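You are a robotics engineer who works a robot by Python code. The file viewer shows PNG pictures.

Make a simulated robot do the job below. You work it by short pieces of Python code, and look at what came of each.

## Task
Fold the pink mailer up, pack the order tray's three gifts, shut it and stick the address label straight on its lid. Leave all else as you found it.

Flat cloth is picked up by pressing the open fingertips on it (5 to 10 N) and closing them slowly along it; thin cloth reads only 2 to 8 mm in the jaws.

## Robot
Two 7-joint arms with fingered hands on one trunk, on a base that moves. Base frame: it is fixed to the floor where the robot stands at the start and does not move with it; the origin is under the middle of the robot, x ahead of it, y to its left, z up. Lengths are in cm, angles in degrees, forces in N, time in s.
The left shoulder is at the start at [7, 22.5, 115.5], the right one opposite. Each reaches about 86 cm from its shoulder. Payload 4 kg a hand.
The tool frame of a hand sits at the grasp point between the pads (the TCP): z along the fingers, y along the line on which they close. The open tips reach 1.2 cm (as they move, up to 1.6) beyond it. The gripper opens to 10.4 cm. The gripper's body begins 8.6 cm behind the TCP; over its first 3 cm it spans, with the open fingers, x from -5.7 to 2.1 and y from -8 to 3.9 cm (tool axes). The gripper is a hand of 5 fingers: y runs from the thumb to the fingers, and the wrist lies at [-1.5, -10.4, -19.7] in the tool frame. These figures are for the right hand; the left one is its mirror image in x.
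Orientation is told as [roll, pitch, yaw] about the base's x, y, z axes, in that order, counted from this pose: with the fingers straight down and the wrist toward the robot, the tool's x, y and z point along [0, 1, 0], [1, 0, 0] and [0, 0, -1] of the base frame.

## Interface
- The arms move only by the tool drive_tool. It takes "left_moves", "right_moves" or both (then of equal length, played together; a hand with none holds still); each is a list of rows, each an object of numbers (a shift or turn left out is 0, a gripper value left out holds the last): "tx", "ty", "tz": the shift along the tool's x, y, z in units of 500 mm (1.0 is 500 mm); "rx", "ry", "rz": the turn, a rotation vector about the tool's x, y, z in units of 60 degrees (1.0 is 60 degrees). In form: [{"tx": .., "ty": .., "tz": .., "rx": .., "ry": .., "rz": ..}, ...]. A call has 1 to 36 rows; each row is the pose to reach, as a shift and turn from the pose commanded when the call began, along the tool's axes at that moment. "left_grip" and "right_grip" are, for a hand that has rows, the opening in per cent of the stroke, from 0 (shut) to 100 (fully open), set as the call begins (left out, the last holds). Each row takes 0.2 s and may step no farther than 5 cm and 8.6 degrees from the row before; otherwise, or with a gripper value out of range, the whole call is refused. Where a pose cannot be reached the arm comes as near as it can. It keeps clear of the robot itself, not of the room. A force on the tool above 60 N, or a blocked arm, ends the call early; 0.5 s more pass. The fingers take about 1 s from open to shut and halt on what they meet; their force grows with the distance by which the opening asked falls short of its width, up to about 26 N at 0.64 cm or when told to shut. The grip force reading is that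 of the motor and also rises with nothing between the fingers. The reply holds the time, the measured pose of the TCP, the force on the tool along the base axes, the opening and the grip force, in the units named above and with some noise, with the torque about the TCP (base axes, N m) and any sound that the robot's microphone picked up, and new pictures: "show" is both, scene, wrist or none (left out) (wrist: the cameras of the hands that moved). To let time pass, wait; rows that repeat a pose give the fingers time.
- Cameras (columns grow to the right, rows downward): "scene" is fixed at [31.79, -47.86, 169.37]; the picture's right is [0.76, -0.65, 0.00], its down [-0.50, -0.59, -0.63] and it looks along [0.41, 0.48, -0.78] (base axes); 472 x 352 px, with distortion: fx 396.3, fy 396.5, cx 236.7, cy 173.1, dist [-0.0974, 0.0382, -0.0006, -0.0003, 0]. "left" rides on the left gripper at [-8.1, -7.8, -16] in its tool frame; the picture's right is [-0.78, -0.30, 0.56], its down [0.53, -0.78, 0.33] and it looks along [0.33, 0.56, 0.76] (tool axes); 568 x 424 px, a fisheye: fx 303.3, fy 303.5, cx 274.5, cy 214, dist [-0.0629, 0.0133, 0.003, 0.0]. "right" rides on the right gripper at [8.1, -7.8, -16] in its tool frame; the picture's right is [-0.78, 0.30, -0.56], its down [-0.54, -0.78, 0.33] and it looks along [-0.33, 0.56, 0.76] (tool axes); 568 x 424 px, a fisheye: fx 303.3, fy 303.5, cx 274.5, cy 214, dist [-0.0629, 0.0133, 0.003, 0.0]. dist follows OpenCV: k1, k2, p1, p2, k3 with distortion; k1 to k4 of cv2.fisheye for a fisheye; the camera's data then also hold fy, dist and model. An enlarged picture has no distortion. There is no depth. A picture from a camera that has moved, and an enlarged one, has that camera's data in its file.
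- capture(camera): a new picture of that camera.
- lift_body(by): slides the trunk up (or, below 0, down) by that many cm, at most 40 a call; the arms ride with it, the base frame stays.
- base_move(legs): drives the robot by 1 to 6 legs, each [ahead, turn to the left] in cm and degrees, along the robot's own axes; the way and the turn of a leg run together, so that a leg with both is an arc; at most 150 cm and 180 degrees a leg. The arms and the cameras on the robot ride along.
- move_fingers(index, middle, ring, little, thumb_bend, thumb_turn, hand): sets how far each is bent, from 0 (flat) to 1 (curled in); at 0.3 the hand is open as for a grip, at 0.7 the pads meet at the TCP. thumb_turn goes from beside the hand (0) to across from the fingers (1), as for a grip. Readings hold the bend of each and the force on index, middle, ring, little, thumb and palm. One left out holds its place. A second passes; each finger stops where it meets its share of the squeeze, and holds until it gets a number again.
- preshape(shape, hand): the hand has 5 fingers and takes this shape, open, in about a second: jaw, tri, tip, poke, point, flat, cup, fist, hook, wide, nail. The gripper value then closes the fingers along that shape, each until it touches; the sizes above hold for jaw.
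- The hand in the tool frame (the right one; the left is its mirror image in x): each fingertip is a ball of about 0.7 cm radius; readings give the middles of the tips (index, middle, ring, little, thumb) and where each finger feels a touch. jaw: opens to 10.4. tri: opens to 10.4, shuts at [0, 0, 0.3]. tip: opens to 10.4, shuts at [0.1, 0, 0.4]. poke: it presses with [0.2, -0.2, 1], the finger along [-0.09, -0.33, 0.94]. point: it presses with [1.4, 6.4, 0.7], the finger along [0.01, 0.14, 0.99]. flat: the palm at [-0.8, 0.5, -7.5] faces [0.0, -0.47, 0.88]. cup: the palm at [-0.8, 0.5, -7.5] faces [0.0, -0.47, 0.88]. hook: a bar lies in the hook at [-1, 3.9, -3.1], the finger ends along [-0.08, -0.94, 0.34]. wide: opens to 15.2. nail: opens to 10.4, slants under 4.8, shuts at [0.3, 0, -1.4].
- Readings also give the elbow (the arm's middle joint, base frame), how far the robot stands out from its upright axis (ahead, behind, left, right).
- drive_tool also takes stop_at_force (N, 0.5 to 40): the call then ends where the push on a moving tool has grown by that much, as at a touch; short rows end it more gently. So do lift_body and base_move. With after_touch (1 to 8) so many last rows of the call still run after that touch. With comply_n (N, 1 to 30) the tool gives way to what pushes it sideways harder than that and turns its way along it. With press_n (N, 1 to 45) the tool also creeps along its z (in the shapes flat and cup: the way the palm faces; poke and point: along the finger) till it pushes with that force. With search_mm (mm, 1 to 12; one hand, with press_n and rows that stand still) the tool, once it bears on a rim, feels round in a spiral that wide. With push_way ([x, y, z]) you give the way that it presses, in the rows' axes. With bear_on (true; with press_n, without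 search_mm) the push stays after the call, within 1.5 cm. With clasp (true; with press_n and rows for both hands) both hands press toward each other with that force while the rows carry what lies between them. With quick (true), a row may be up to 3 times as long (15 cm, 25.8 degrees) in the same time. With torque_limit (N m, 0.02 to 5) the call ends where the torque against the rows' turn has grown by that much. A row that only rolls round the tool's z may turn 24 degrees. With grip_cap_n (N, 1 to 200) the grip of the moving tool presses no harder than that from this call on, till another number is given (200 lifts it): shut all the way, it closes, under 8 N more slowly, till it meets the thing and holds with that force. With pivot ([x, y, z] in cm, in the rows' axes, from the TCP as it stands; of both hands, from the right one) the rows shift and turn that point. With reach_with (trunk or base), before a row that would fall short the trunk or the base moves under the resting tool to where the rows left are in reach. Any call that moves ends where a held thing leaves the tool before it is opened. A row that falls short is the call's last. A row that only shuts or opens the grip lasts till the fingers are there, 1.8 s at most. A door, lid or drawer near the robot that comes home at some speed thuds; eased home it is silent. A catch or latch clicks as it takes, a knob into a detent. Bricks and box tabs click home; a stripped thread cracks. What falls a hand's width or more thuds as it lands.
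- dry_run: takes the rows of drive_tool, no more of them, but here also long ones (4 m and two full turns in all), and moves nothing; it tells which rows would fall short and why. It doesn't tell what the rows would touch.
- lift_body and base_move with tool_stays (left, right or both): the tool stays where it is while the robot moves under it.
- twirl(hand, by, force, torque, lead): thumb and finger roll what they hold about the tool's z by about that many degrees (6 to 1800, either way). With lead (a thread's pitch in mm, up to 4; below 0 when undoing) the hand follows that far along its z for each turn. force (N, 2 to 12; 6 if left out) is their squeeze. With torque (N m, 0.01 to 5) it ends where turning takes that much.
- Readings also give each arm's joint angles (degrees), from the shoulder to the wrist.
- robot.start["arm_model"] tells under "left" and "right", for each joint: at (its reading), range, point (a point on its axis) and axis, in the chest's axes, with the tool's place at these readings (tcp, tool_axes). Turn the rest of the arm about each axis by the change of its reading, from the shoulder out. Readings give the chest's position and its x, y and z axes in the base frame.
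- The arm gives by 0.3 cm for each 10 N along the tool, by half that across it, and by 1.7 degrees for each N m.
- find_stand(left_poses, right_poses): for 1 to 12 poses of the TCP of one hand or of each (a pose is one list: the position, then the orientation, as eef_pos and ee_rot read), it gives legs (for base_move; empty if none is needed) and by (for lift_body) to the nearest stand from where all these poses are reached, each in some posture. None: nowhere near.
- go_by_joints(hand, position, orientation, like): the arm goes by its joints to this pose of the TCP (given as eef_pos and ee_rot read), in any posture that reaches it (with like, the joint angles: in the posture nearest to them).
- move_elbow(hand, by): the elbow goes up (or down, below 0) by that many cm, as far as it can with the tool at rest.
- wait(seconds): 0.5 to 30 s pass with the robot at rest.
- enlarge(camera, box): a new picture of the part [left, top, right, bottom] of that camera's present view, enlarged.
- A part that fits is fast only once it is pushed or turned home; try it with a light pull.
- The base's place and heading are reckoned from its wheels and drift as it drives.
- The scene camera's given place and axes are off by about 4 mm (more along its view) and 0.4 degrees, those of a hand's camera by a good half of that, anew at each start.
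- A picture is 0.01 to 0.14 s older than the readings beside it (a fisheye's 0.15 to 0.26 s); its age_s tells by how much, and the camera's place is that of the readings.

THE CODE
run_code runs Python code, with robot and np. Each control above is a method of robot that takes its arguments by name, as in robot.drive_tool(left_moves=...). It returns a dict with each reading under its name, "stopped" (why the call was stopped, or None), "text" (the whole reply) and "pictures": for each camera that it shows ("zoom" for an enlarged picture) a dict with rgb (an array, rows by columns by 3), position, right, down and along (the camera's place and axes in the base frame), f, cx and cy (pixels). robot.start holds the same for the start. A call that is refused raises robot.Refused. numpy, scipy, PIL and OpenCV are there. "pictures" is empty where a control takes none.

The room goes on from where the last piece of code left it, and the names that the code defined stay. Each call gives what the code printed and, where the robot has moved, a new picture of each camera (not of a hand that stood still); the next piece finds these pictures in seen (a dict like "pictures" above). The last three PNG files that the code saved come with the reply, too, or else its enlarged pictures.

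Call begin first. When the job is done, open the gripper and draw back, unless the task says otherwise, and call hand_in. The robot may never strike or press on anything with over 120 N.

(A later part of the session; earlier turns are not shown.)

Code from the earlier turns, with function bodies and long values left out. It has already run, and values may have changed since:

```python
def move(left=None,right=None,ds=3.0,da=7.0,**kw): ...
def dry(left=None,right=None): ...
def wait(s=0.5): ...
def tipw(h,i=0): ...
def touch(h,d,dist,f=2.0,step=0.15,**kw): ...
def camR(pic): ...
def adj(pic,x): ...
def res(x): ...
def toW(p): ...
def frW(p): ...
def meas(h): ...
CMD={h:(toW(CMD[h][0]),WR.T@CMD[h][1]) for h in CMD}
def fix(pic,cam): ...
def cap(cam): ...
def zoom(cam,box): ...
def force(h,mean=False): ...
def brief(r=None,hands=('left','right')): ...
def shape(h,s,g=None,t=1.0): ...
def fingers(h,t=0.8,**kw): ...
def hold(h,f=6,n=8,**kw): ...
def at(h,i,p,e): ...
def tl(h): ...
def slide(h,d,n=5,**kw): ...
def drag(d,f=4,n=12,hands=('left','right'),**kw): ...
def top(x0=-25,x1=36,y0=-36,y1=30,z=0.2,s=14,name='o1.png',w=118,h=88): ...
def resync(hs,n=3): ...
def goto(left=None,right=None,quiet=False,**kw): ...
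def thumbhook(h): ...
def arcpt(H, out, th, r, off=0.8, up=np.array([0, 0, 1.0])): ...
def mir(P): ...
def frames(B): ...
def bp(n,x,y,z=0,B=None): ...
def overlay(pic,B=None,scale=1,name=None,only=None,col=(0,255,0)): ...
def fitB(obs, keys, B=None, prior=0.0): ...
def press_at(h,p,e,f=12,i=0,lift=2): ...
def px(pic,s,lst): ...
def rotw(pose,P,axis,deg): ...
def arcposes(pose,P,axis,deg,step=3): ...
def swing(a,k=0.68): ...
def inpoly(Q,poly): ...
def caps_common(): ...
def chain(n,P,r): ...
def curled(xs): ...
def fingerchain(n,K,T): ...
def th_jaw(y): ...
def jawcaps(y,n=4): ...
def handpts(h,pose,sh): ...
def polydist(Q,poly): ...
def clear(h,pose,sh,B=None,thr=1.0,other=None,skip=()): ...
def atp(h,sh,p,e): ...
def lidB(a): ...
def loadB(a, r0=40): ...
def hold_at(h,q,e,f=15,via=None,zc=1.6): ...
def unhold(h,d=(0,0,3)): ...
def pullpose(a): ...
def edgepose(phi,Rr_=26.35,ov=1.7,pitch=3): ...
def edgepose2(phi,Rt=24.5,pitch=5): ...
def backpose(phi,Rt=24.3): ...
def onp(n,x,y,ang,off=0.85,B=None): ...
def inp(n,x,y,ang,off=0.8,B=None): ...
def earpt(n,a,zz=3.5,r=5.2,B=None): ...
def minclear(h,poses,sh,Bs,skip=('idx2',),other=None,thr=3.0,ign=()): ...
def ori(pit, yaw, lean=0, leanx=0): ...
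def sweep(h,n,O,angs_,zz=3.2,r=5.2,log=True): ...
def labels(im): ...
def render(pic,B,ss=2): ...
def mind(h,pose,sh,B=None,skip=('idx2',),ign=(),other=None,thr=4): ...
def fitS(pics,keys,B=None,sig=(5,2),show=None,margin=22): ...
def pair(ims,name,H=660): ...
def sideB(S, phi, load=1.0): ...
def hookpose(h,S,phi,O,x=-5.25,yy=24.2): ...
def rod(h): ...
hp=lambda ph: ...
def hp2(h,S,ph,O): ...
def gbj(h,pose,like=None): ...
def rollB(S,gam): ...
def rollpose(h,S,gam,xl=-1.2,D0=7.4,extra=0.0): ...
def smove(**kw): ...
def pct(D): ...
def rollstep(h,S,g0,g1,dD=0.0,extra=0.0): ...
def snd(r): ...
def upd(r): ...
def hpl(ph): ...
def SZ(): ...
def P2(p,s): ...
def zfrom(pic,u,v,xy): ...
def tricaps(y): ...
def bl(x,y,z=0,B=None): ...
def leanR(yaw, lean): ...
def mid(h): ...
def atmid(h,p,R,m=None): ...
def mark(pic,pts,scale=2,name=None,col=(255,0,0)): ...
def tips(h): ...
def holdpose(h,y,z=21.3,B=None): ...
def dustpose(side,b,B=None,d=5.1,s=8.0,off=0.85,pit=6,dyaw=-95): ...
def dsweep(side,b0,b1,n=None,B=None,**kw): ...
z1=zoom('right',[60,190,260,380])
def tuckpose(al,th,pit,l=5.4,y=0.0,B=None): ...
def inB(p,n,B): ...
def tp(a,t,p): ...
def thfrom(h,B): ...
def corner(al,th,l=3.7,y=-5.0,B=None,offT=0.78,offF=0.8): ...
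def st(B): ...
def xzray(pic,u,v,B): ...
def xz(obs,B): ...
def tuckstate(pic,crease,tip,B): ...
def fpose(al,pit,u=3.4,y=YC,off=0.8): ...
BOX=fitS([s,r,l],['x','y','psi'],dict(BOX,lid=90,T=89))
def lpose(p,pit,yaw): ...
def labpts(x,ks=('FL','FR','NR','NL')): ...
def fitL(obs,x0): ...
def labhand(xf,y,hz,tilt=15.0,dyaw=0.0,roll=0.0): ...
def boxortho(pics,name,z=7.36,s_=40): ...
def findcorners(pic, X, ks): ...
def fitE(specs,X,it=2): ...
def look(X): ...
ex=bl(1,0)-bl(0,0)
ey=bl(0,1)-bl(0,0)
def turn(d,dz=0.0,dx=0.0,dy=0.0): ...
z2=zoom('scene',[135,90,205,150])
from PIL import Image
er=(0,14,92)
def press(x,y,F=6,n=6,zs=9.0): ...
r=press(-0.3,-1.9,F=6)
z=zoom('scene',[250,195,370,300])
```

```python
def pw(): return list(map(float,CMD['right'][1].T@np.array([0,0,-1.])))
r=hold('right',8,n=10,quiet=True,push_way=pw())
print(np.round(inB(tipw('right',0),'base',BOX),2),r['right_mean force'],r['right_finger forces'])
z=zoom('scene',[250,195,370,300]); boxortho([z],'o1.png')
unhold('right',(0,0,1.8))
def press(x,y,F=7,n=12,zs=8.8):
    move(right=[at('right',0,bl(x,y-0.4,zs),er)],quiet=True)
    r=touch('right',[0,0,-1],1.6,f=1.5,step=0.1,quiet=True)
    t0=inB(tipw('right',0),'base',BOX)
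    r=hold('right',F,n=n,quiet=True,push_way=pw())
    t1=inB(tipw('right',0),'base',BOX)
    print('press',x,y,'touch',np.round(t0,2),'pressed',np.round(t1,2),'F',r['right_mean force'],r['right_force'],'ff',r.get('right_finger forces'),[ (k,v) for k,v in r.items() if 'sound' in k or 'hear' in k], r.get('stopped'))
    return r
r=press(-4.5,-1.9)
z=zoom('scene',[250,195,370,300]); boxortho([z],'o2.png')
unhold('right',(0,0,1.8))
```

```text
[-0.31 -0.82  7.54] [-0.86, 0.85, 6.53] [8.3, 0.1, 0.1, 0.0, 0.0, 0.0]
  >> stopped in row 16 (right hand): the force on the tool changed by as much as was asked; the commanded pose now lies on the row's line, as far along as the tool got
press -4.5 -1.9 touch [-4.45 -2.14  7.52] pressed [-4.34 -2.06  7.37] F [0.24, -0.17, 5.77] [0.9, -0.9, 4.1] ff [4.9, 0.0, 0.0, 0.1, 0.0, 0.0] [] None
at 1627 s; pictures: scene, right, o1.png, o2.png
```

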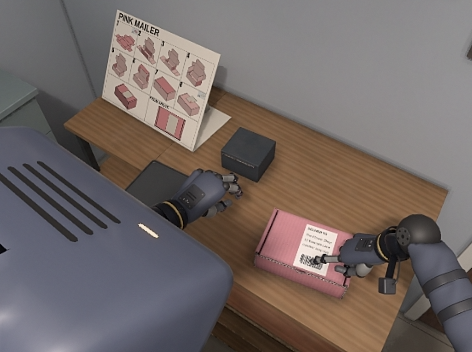

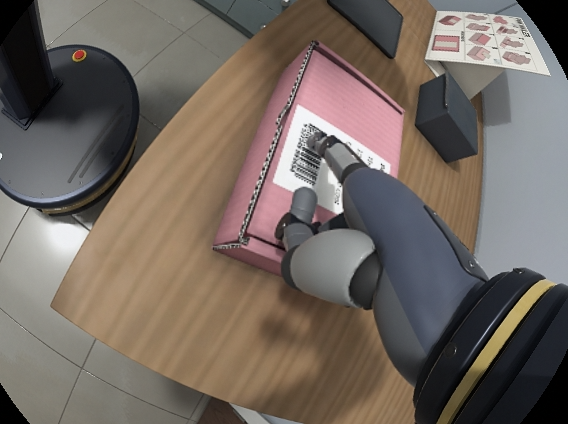

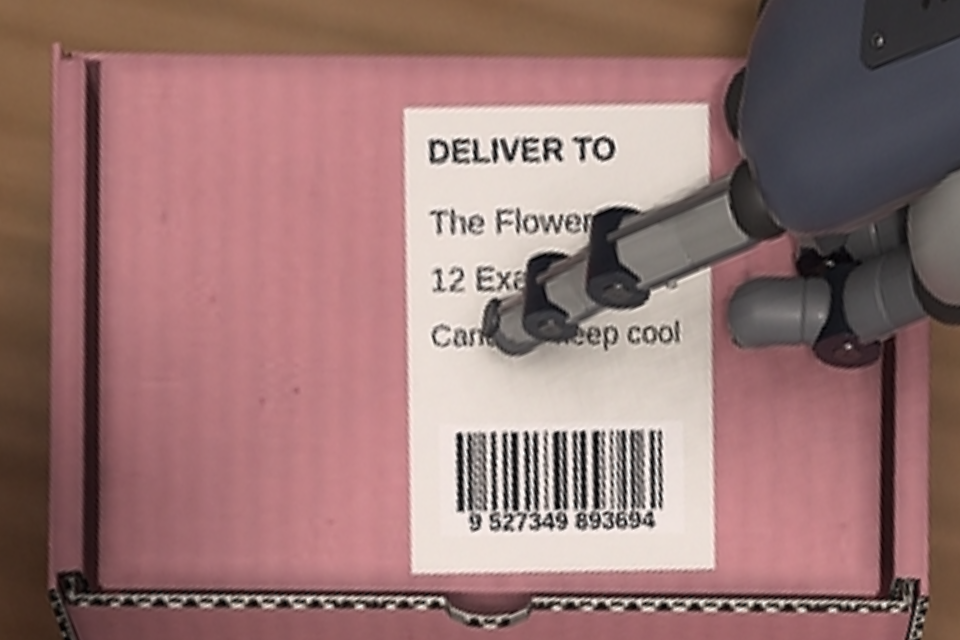

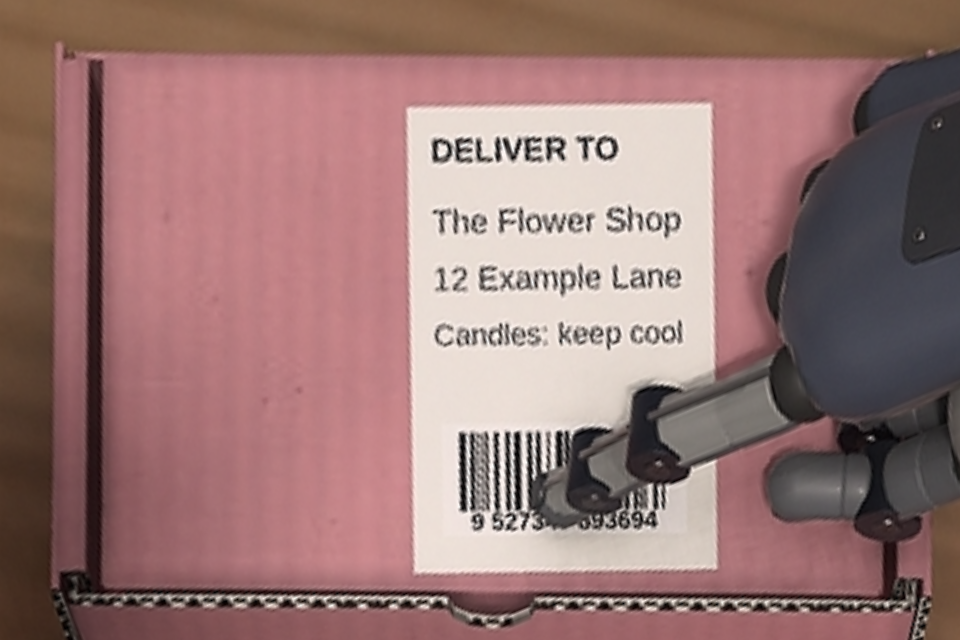

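```python
for (x,y) in [(-4.8,-4.5),(-0.3,-4.5),(4.2,-4.5),(4.2,-1.9),(4.2,0.7),(-0.3,0.7),(-4.8,0.7)]:
    r=press(x,y,F=7,n=12,zs=8.8)
    if r.get('stopped'): break
    unhold('right',(0,0,1.8))
z=zoom('scene',[250,195,370,300]); boxortho([z],'o2.png')
```

```text
>> stopped in row 15 (right hand): the force on the tool changed by as much as was asked; the commanded pose now lies on the row's line, as far along as the tool got
press -4.8 -4.5 touch [-4.71 -4.79  7.45] pressed [-4.69 -4.61  7.4 ] F [-0.29, 0.03, 5.3] [0.3, -0.1, 6.8] ff [7.1, 0.0, 0.1, 0.0, 0.0, 0.1] [] None
  >> stopped in row 13 (right hand): the force on the tool changed by as much as was asked; the commanded pose now lies on the row's line, as far along as the tool got
press -0.3 -4.5 touch [-0.19 -4.61  7.57] pressed [-0.3  -4.43  7.55] F [0.26, -0.49, 5.84] [0.9, -1.1, 6.6] ff [5.3, 0.1, 0.0, 0.0, 0.0, 0.0] [] None
  >> stopped in row 12 (right hand): the force on the tool changed by as much as was asked; the commanded pose now lies on the row's line, as far along as the tool got
press 4.2 -4.5 touch [ 4.25 -4.87  7.74] pressed [ 4.04 -4.06  7.67] F [-0.06, -0.15, 3.82] [-0.5, 1.3, 7.3] ff [7.0, 0.0, 0.1, 0.0, 0.0, 0.0] [] None
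  >> stopped in row 14 (right hand): the force on the tool changed by as much as was asked; the commanded pose now lies on the row's line, as far along as the tool got
press 4.2 -1.9 touch [ 4.08 -2.29  7.69] pressed [ 4.34 -1.46  7.7 ] F [-0.15, 0.45, 4.27] [-2.1, 1.9, 7.6] ff [8.2, 0.1, 0.0, 0.0, 0.0, 0.1] [] None
  >> stopped in row 11 (right hand): the force on the tool changed by as much as was asked; the commanded pose now lies on the row's line, as far along as the tool got
press 4.2 0.7 touch [3.97 0.11 7.76] pressed [4.2  0.74 7.68] F [-1.06, 0.89, 5.02] [-1.1, 1.8, 8.5] ff [8.0, 0.0, 0.1, 0.0, 0.0, 0.0] [] None
  >> stopped in row 16 (right hand): the force on the tool changed by as much as was asked; the commanded pose now lies on the row's line, as far along as the tool got
press -0.3 0.7 touch [-0.27  0.2   7.58] pressed [-0.17  0.89  7.69] F [-0.62, 0.28, 4.46] [0.0, -0.8, 4.7] ff [4.3, 0.0, 0.0, 0.0, 0.0, 0.0] [] None
press -4.8 0.7 touch [-4.73  0.53  7.58] pressed [-4.61  0.61  7.39] F [-0.32, -0.7, 5.49] [-0.6, -0.6, 8.0] ff [7.0, 0.1, 0.0, 0.0, 0.1, 0.0] [] None
at 1692 s; pictures: scene, right, o2.png
```

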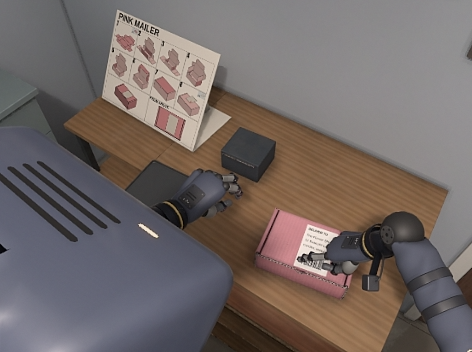

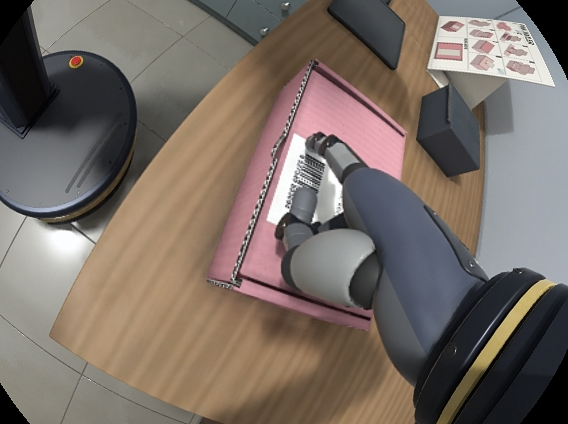

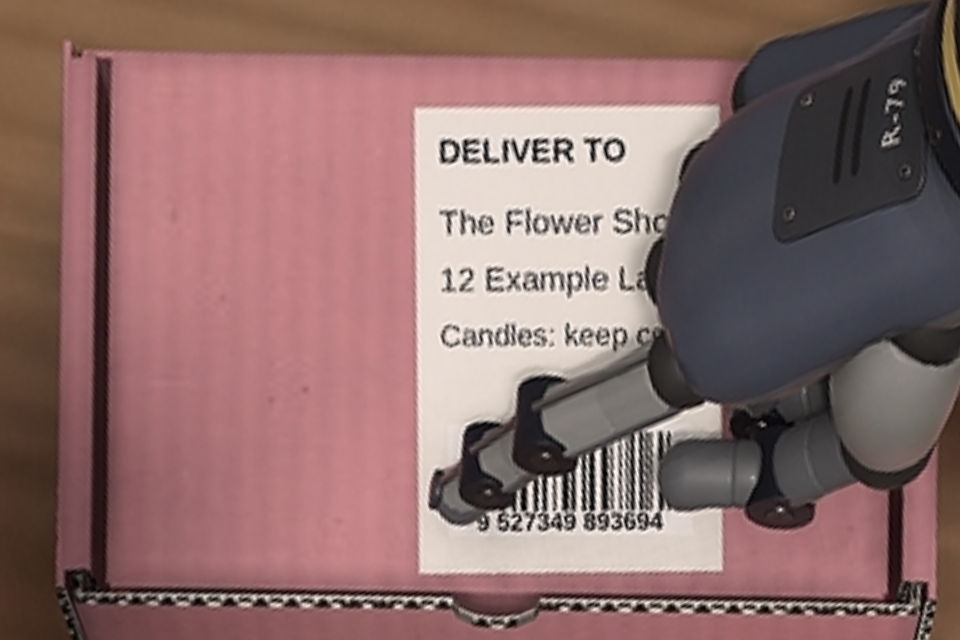

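```python
move(right=[at('right',0,bl(-0.3,-3.6,8.8),er)],quiet=True)
r=touch('right',[0,0,-1],1.6,f=1.5,step=0.1,quiet=True)
z0=zoom('scene',[250,195,370,300]); boxortho([z0],'o0.png')
r=wait(0.8) if True else None
print('F',force('right'), np.round(inB(tipw('right',0),'base',BOX),2))
for k in range(4):
    r=slide('right',ey*0.3,n=3,quiet=True)
    print(k,'F',np.round(force('right'),1),r['right_finger forces'], np.round(inB(tipw('right',0),'base',BOX),2))
z1=zoom('scene',[250,195,370,300]); boxortho([z1],'o1.png')
```

```text
>> stopped in row 13 (right hand): the force on the tool changed by as much as was asked; the commanded pose now lies on the row's line, as far along as the tool got
F [0.11 0.38 0.2 ] [-0.13 -3.4   7.89]
Traceback (most recent call last):
  File "code188", line 7, in <module>
    r=slide('right',ey*0.3,n=3,quiet=True)
  File "code21", line 4, in slide
    return run({h:[(p+d*k/n,R) for k in range(1,n+1)]},quiet=True,**kw)
TypeError: run() got multiple values for keyword argument 'quiet'
at 1696 s; pictures: scene, right, o0.png
```

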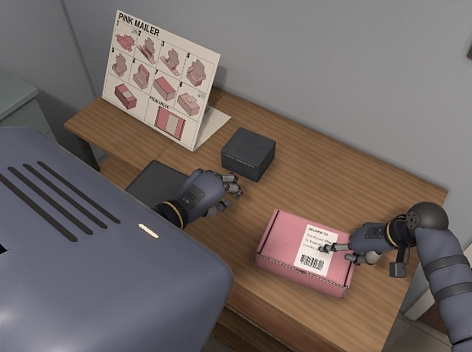

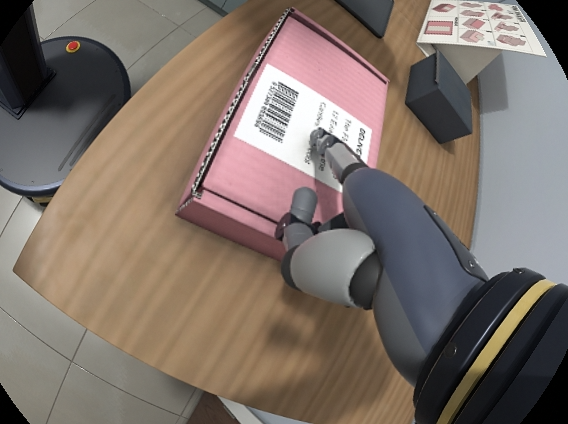

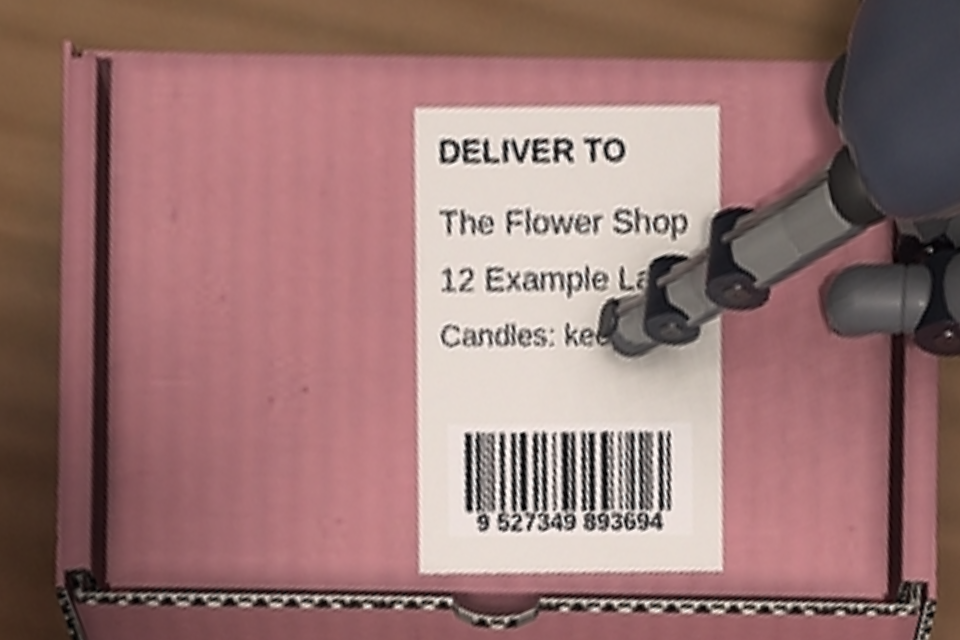

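```python
r=slide('right',np.array([0,0,0.]),n=8,press_n=2.5,push_way=pw())
print('F',r.get('right_mean force'),r['right_finger forces'], np.round(inB(tipw('right',0),'base',BOX),2))
for k in range(3):
    r=slide('right',ey*0.35,n=4,press_n=2.5,push_way=pw())
    print(k,'F',np.round(force('right'),1),r['right_finger forces'], np.round(inB(tipw('right',0),'base',BOX),2))
z1=zoom('scene',[250,195,370,300]); boxortho([z1],'o1.png')
```

```text
F [0.04, 0.18, 2.48] [1.2, 0.0, 0.0, 0.0, 0.0, 0.0] [-0.31 -3.57  7.76]
0 F [-0.2  3.   5.3] [5.0, 0.1, 0.1, 0.1, 0.0, 0.0] [-0.28 -3.07  7.73]
1 F [ 1.2 -1.8  5.5] [5.7, 0.1, 0.0, 0.0, 0.0, 0.1] [-0.37 -3.21  7.51]
2 F [-1.7  1.8  5. ] [4.8, 0.0, 0.0, 0.1, 0.1, 0.0] [-0.18 -2.39  7.63]
at 1702 s; pictures: scene, right, o1.png
```

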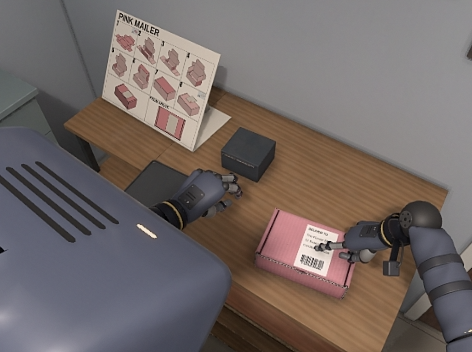

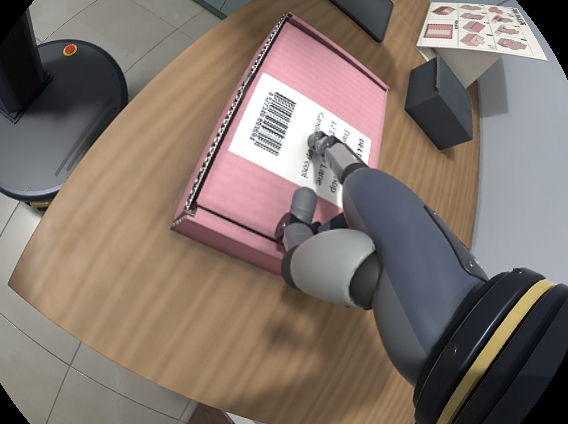

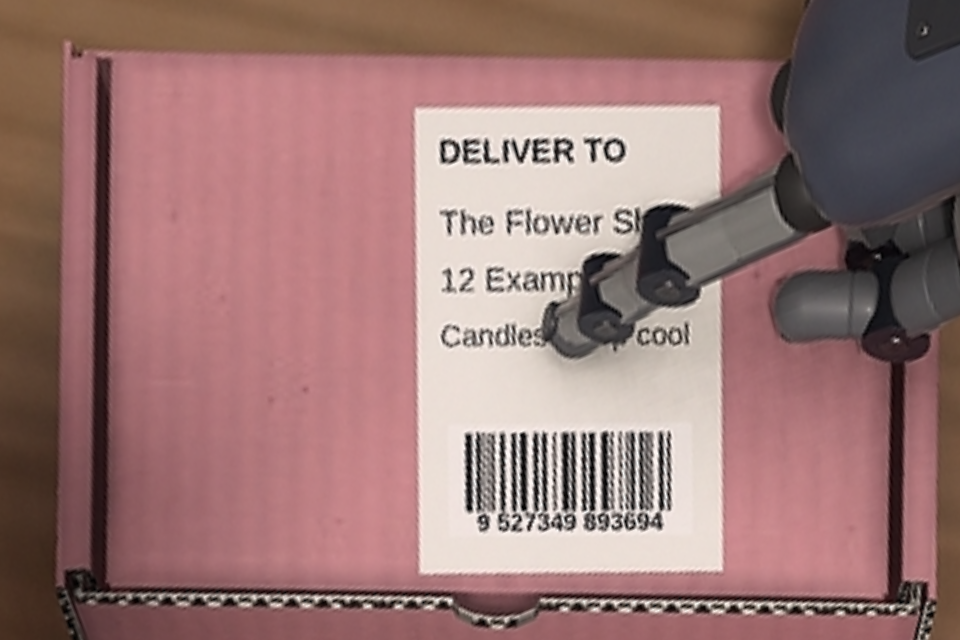

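```python
def mf(t=0.6):
    r=robot.wait(seconds=t)
    f=np.array(r['right_mean force']); return r,f
r,f=mf(); print(f, r['right_finger forces'])
z0=zoom('scene',[250,195,370,300])
for k in range(6):
    r=slide('right',ex*0.12,n=2)
    r,f=mf()
    print(k,np.round(f,2),'lat/normal',round(float(np.hypot(f[0],f[1])/max(f[2],0.1)),2),r['right_finger forces'][0], np.round(inB(tipw('right',0),'base',BOX),2))
z1=zoom('scene',[250,195,370,300]); boxortho([z1],'o1.png')
```

```text
[-0.86  2.06  5.12] [4.2, 0.1, 0.0, 0.0, 0.0, 0.1]
0 [-0.39  0.53  4.12] lat/normal 0.16 3.9 [-0.39 -2.39  7.68]
1 [-1.07 -0.48  3.89] lat/normal 0.3 1.7 [-0.11 -2.62  7.52]
2 [-1.08  1.97  4.75] lat/normal 0.47 5.0 [ 0.14 -2.09  7.66]
3 [-0.98  0.36  4.28] lat/normal 0.24 4.6 [ 0.11 -2.32  7.61]
4 [0.03 1.11 2.04] lat/normal 0.54 4.3 [ 0.52 -1.97  7.82]
5 [-0.89 -1.11  4.29] lat/normal 0.33 2.2 [ 0.33 -2.57  7.66]
at 1712 s; pictures: scene, right, o1.png
```

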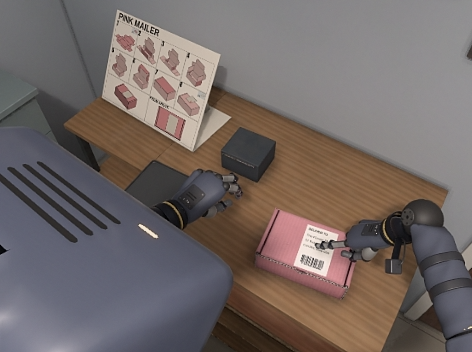

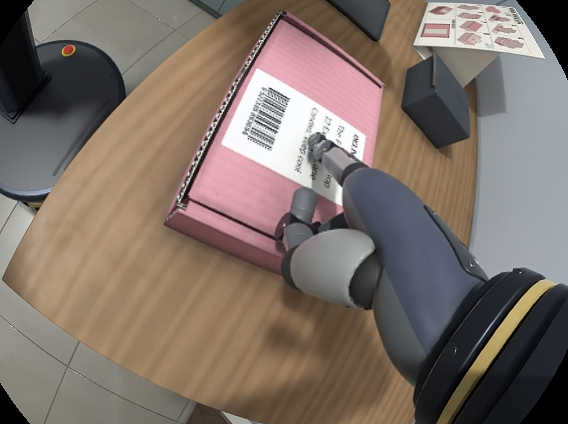

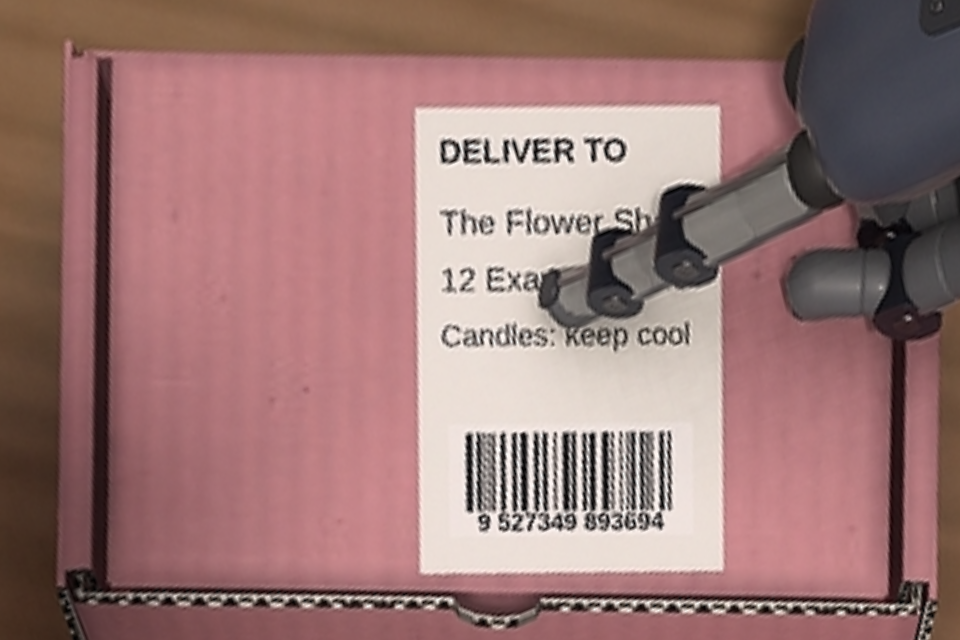

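```python
slide('right',np.array([0,0,1.8]),n=3)
for (x,y) in [(2.0,-4.6),(2.0,-2.1),(2.0,0.4),(-2.5,0.4),(-2.5,-2.1),(-2.5,-4.6)]:
    r=press(x,y,F=7,n=10,zs=8.7)
    if r.get('stopped'): break
    unhold('right',(0,0,1.8))
slide('right',np.array([0,0,5.]),n=4)
z=zoom('scene',[250,195,370,300]); boxortho([z],'o2.png')
```

```text
>> stopped in row 8 (right hand): the force on the tool changed by as much as was asked; the commanded pose now lies on the row's line, as far along as the tool got
press 2.0 -4.6 touch [ 1.93 -5.09  7.6 ] pressed [ 1.83 -5.17  7.43] F [0.31, -0.34, 5.62] [-0.2, 0.7, 8.9] ff [9.5, 0.0, 0.0, 0.0, 0.1, 0.1] [] None
  >> stopped in row 12 (right hand): the force on the tool changed by as much as was asked; the commanded pose now lies on the row's line, as far along as the tool got
press 2.0 -2.1 touch [ 2.02 -2.16  8.07] pressed [ 1.91 -2.66  7.56] F [-0.34, 0.71, 5.71] [-0.5, 1.6, 7.0] ff [6.7, 0.0, 0.0, 0.0, 0.1, 0.0] [] None
  >> stopped in row 11 (right hand): the force on the tool changed by as much as was asked; the commanded pose now lies on the row's line, as far along as the tool got
press 2.0 0.4 touch [2.02 0.17 7.78] pressed [2.21 0.35 7.64] F [-0.44, -0.55, 5.3] [-0.8, -0.1, 7.1] ff [7.5, 0.0, 0.1, 0.0, 0.1, 0.0] [] None
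  >> stopped in row 14 (right hand): the force on the tool changed by as much as was asked; the commanded pose now lies on the row's line, as far along as the tool got
press -2.5 0.4 touch [-2.56  0.05  7.69] pressed [-2.7   1.01  7.56] F [-0.85, -0.14, 3.6] [-3.0, 2.2, 7.7] ff [7.8, 0.0, 0.1, 0.0, 0.0, 0.0] [] None
  >> stopped in row 16 (right hand): the force on the tool changed by as much as was asked; the commanded pose now lies on the row's line, as far along as the tool got
press -2.5 -2.1 touch [-2.49 -2.04  7.79] pressed [-2.58 -2.65  7.52] F [-0.96, 1.56, 6.47] [-0.4, -1.1, 5.7] ff [4.7, 0.0, 0.1, 0.0, 0.1, 0.0] [] None
  >> stopped in row 14 (right hand): the force on the tool changed by as much as was asked; the commanded pose now lies on the row's line, as far along as the tool got
press -2.5 -4.6 touch [-2.62 -5.03  7.64] pressed [-2.6  -4.38  7.33] F [-0.22, 0.0, 4.13] [-3.6, 2.2, 7.0] ff [7.8, 0.1, 0.0, 0.0, 0.0, 0.1] [] None
at 1766 s; pictures: scene, right, o2.png
```

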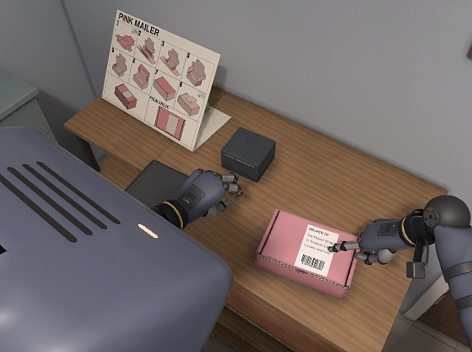

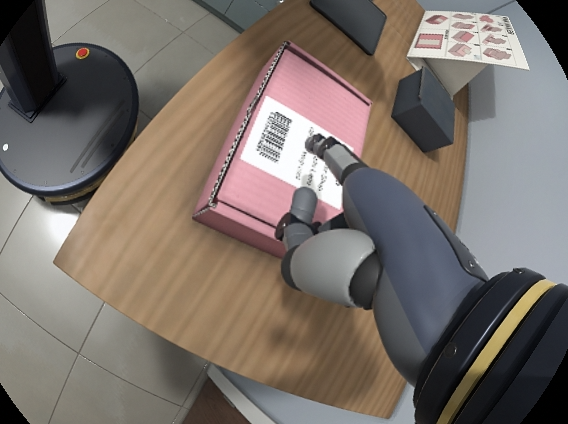

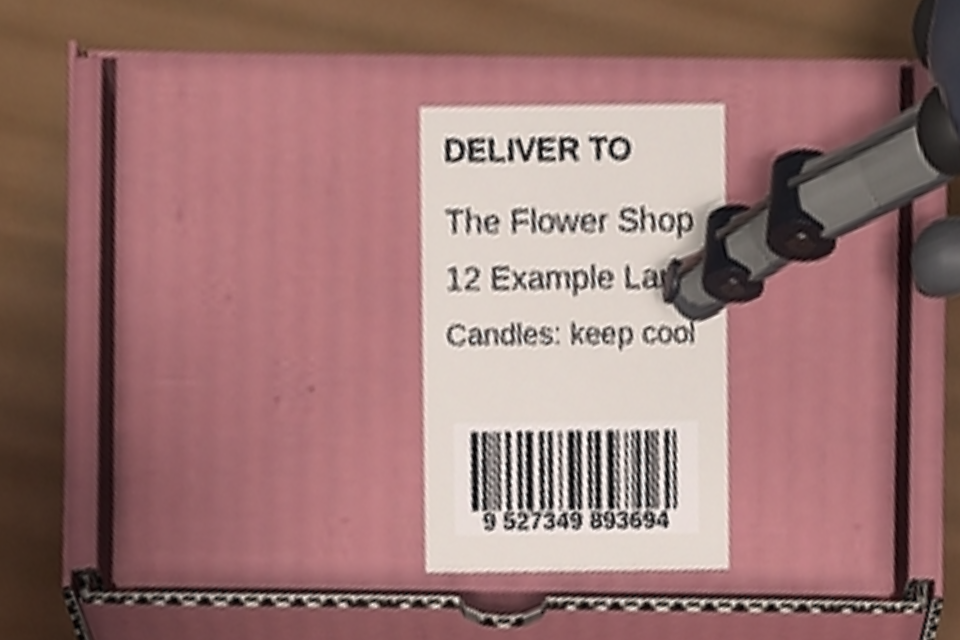

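```python
p,R=CMD['right']; print(p)
r=move(right=[(p+np.array([-2,-6,7.]),R)],quiet=True)
d=dry(right=[((-10,-30,24),(0,10,65)),((-14,-34,24),(0,10,45))])
r=move(right=[((-10,-30,24),(0,10,65)),((-14,-34,24),(0,10,45))],quiet=True)
print(CMD['right'][0], r['right_joint angles'])
```

```text
[ -2.29 -16.99  13.37]
every row is in reach
right fingertips at the last pose, as now bent (base frame): [[74.0, -49.4, 104.6], [71.2, -58.8, 109.6], [72.5, -59.7, 110.2], [73.5, -60.3, 110.5], [71.3, -54.4, 106.6]]
[-14. -34.  24.] [29.6, 97.5, -37.2, 122.8, 98.6, -54.0, -15.7]
at 1770 s; pictures: scene, right
```

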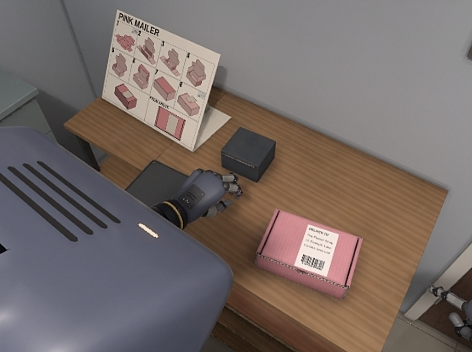

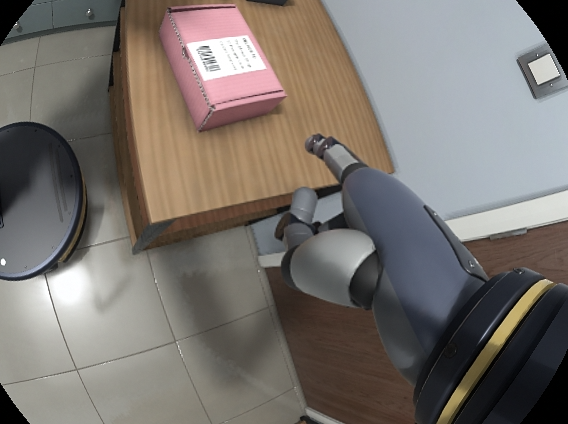

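```python
robot.preshape(shape='jaw',hand='right')
robot.preshape(shape='jaw',hand='left')
r=robot.drive_tool(left_moves=[{}]*3,right_moves=[{}]*3,left_grip=100,right_grip=100)
r=robot.lift_body(by=8)
r=robot.wait(seconds=10)
print({k:r[k] for k in ('left_eef_pos','right_eef_pos','left_gripper_width','right_gripper_width','left_mean force','right_mean force','stopped')})
z=zoom('scene',[250,195,370,300]); boxortho([z],'o2.png')
from PIL import Image
s=robot.capture(camera='scene')['pictures']['scene']
s0=robot.start['pictures'].get('scene')
if s0 is not None:
    Image.fromarray(np.hstack([s0['rgb'],s['rgb']])).resize((1888,704),Image.LANCZOS).save('cmp.png')
Image.fromarray(z['rgb']).resize((944,704),Image.LANCZOS).save('z.png')
```

```text
{'left_eef_pos': [60.26, -11.59, 111.96], 'right_eef_pos': [70.27, -58.68, 111.84], 'left_gripper_width': 9.6, 'right_gripper_width': 9.48, 'left_mean force': [-0.02, -0.08, 0.02], 'right_mean force': [-0.07, 0.06, -0.03], 'stopped': None}
at 1785 s; pictures: scene, right, left, o2.png, cmp.png, z.png
```

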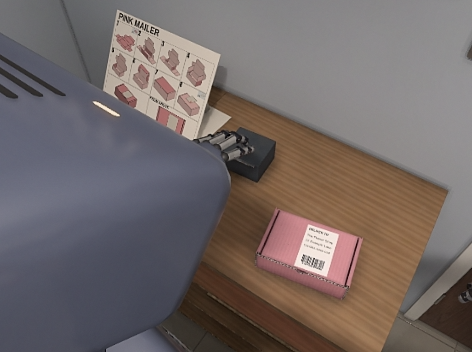

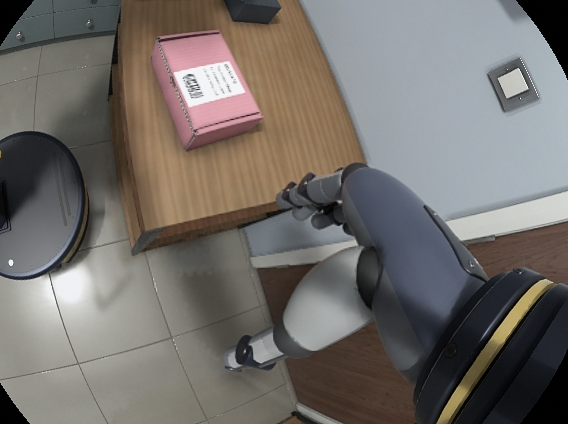

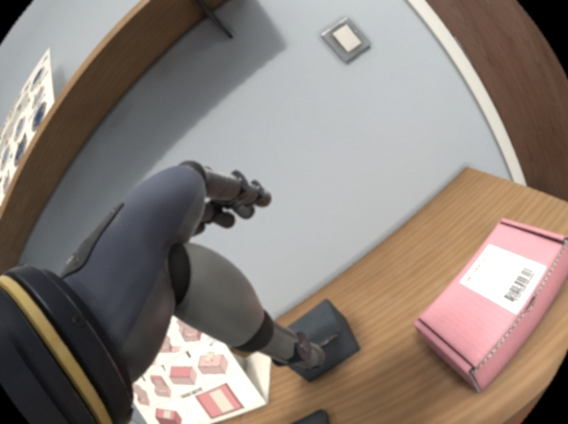

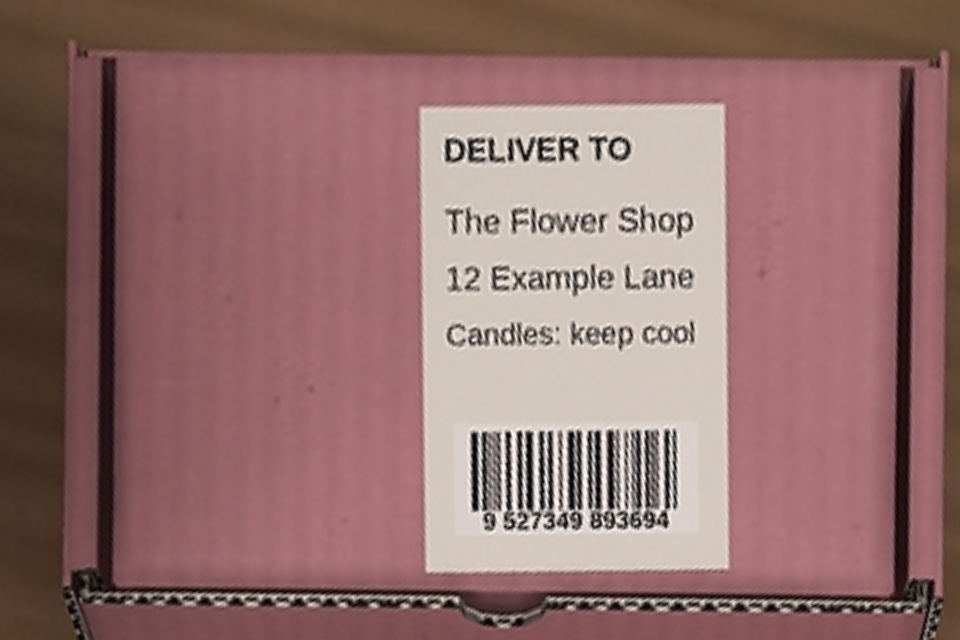

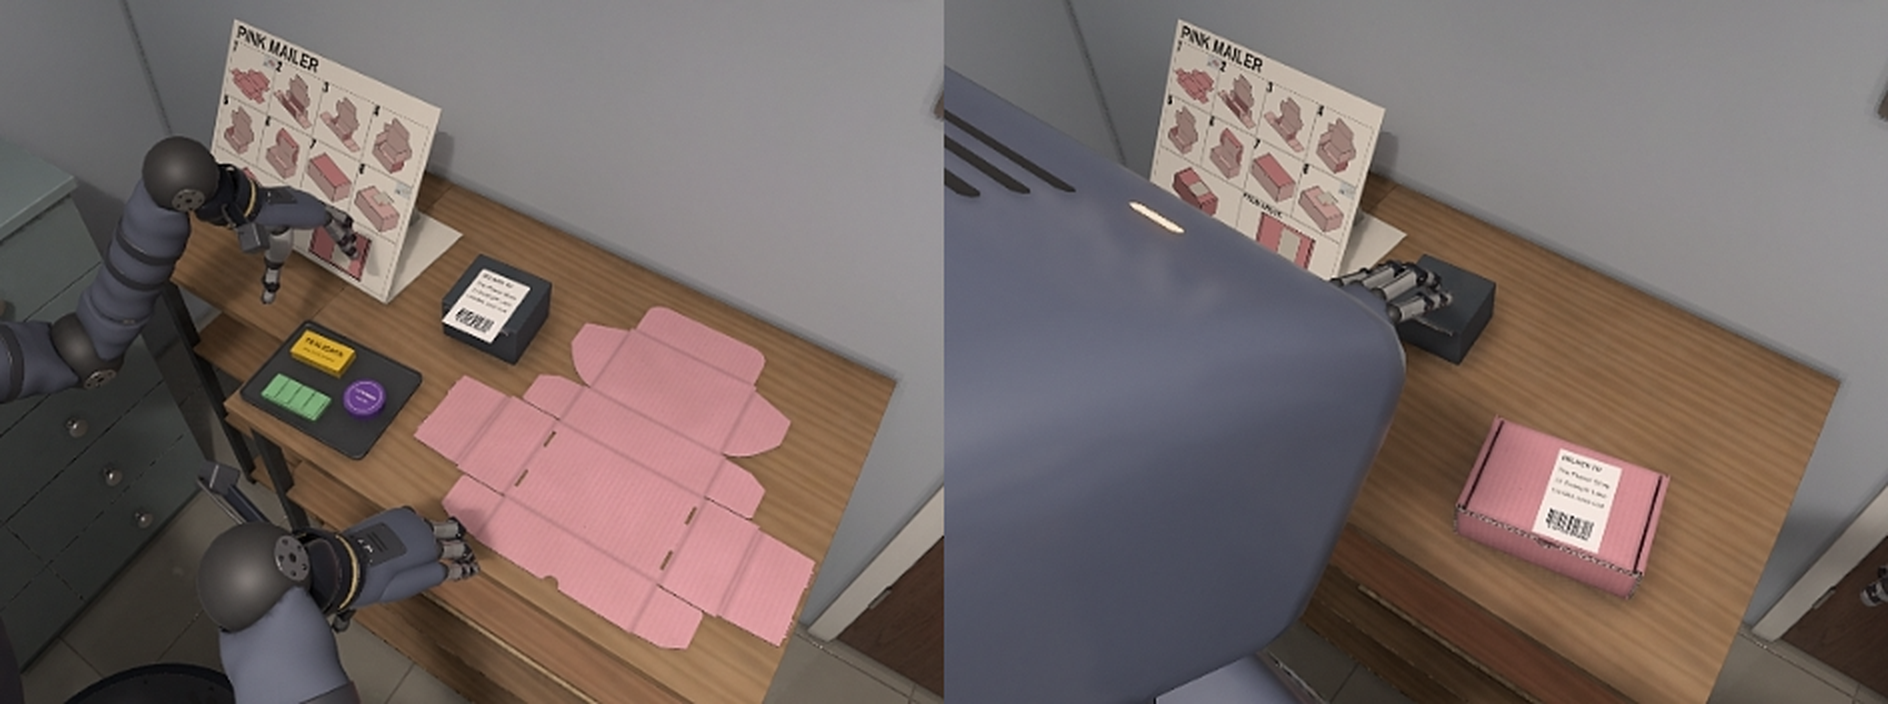

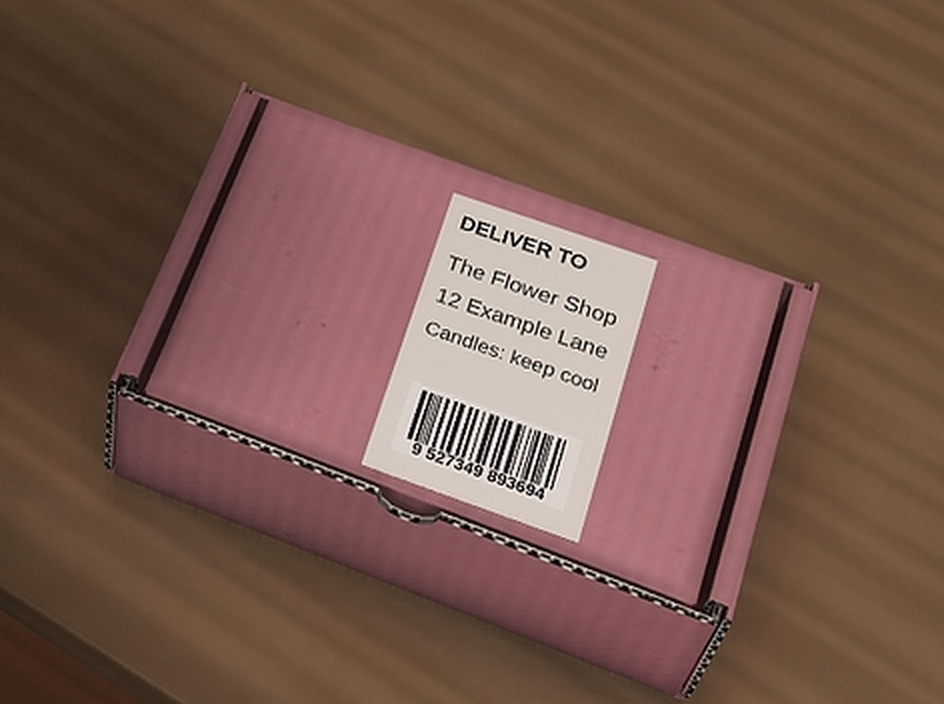

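Request:
hand_in()

```text
Handed in.
```

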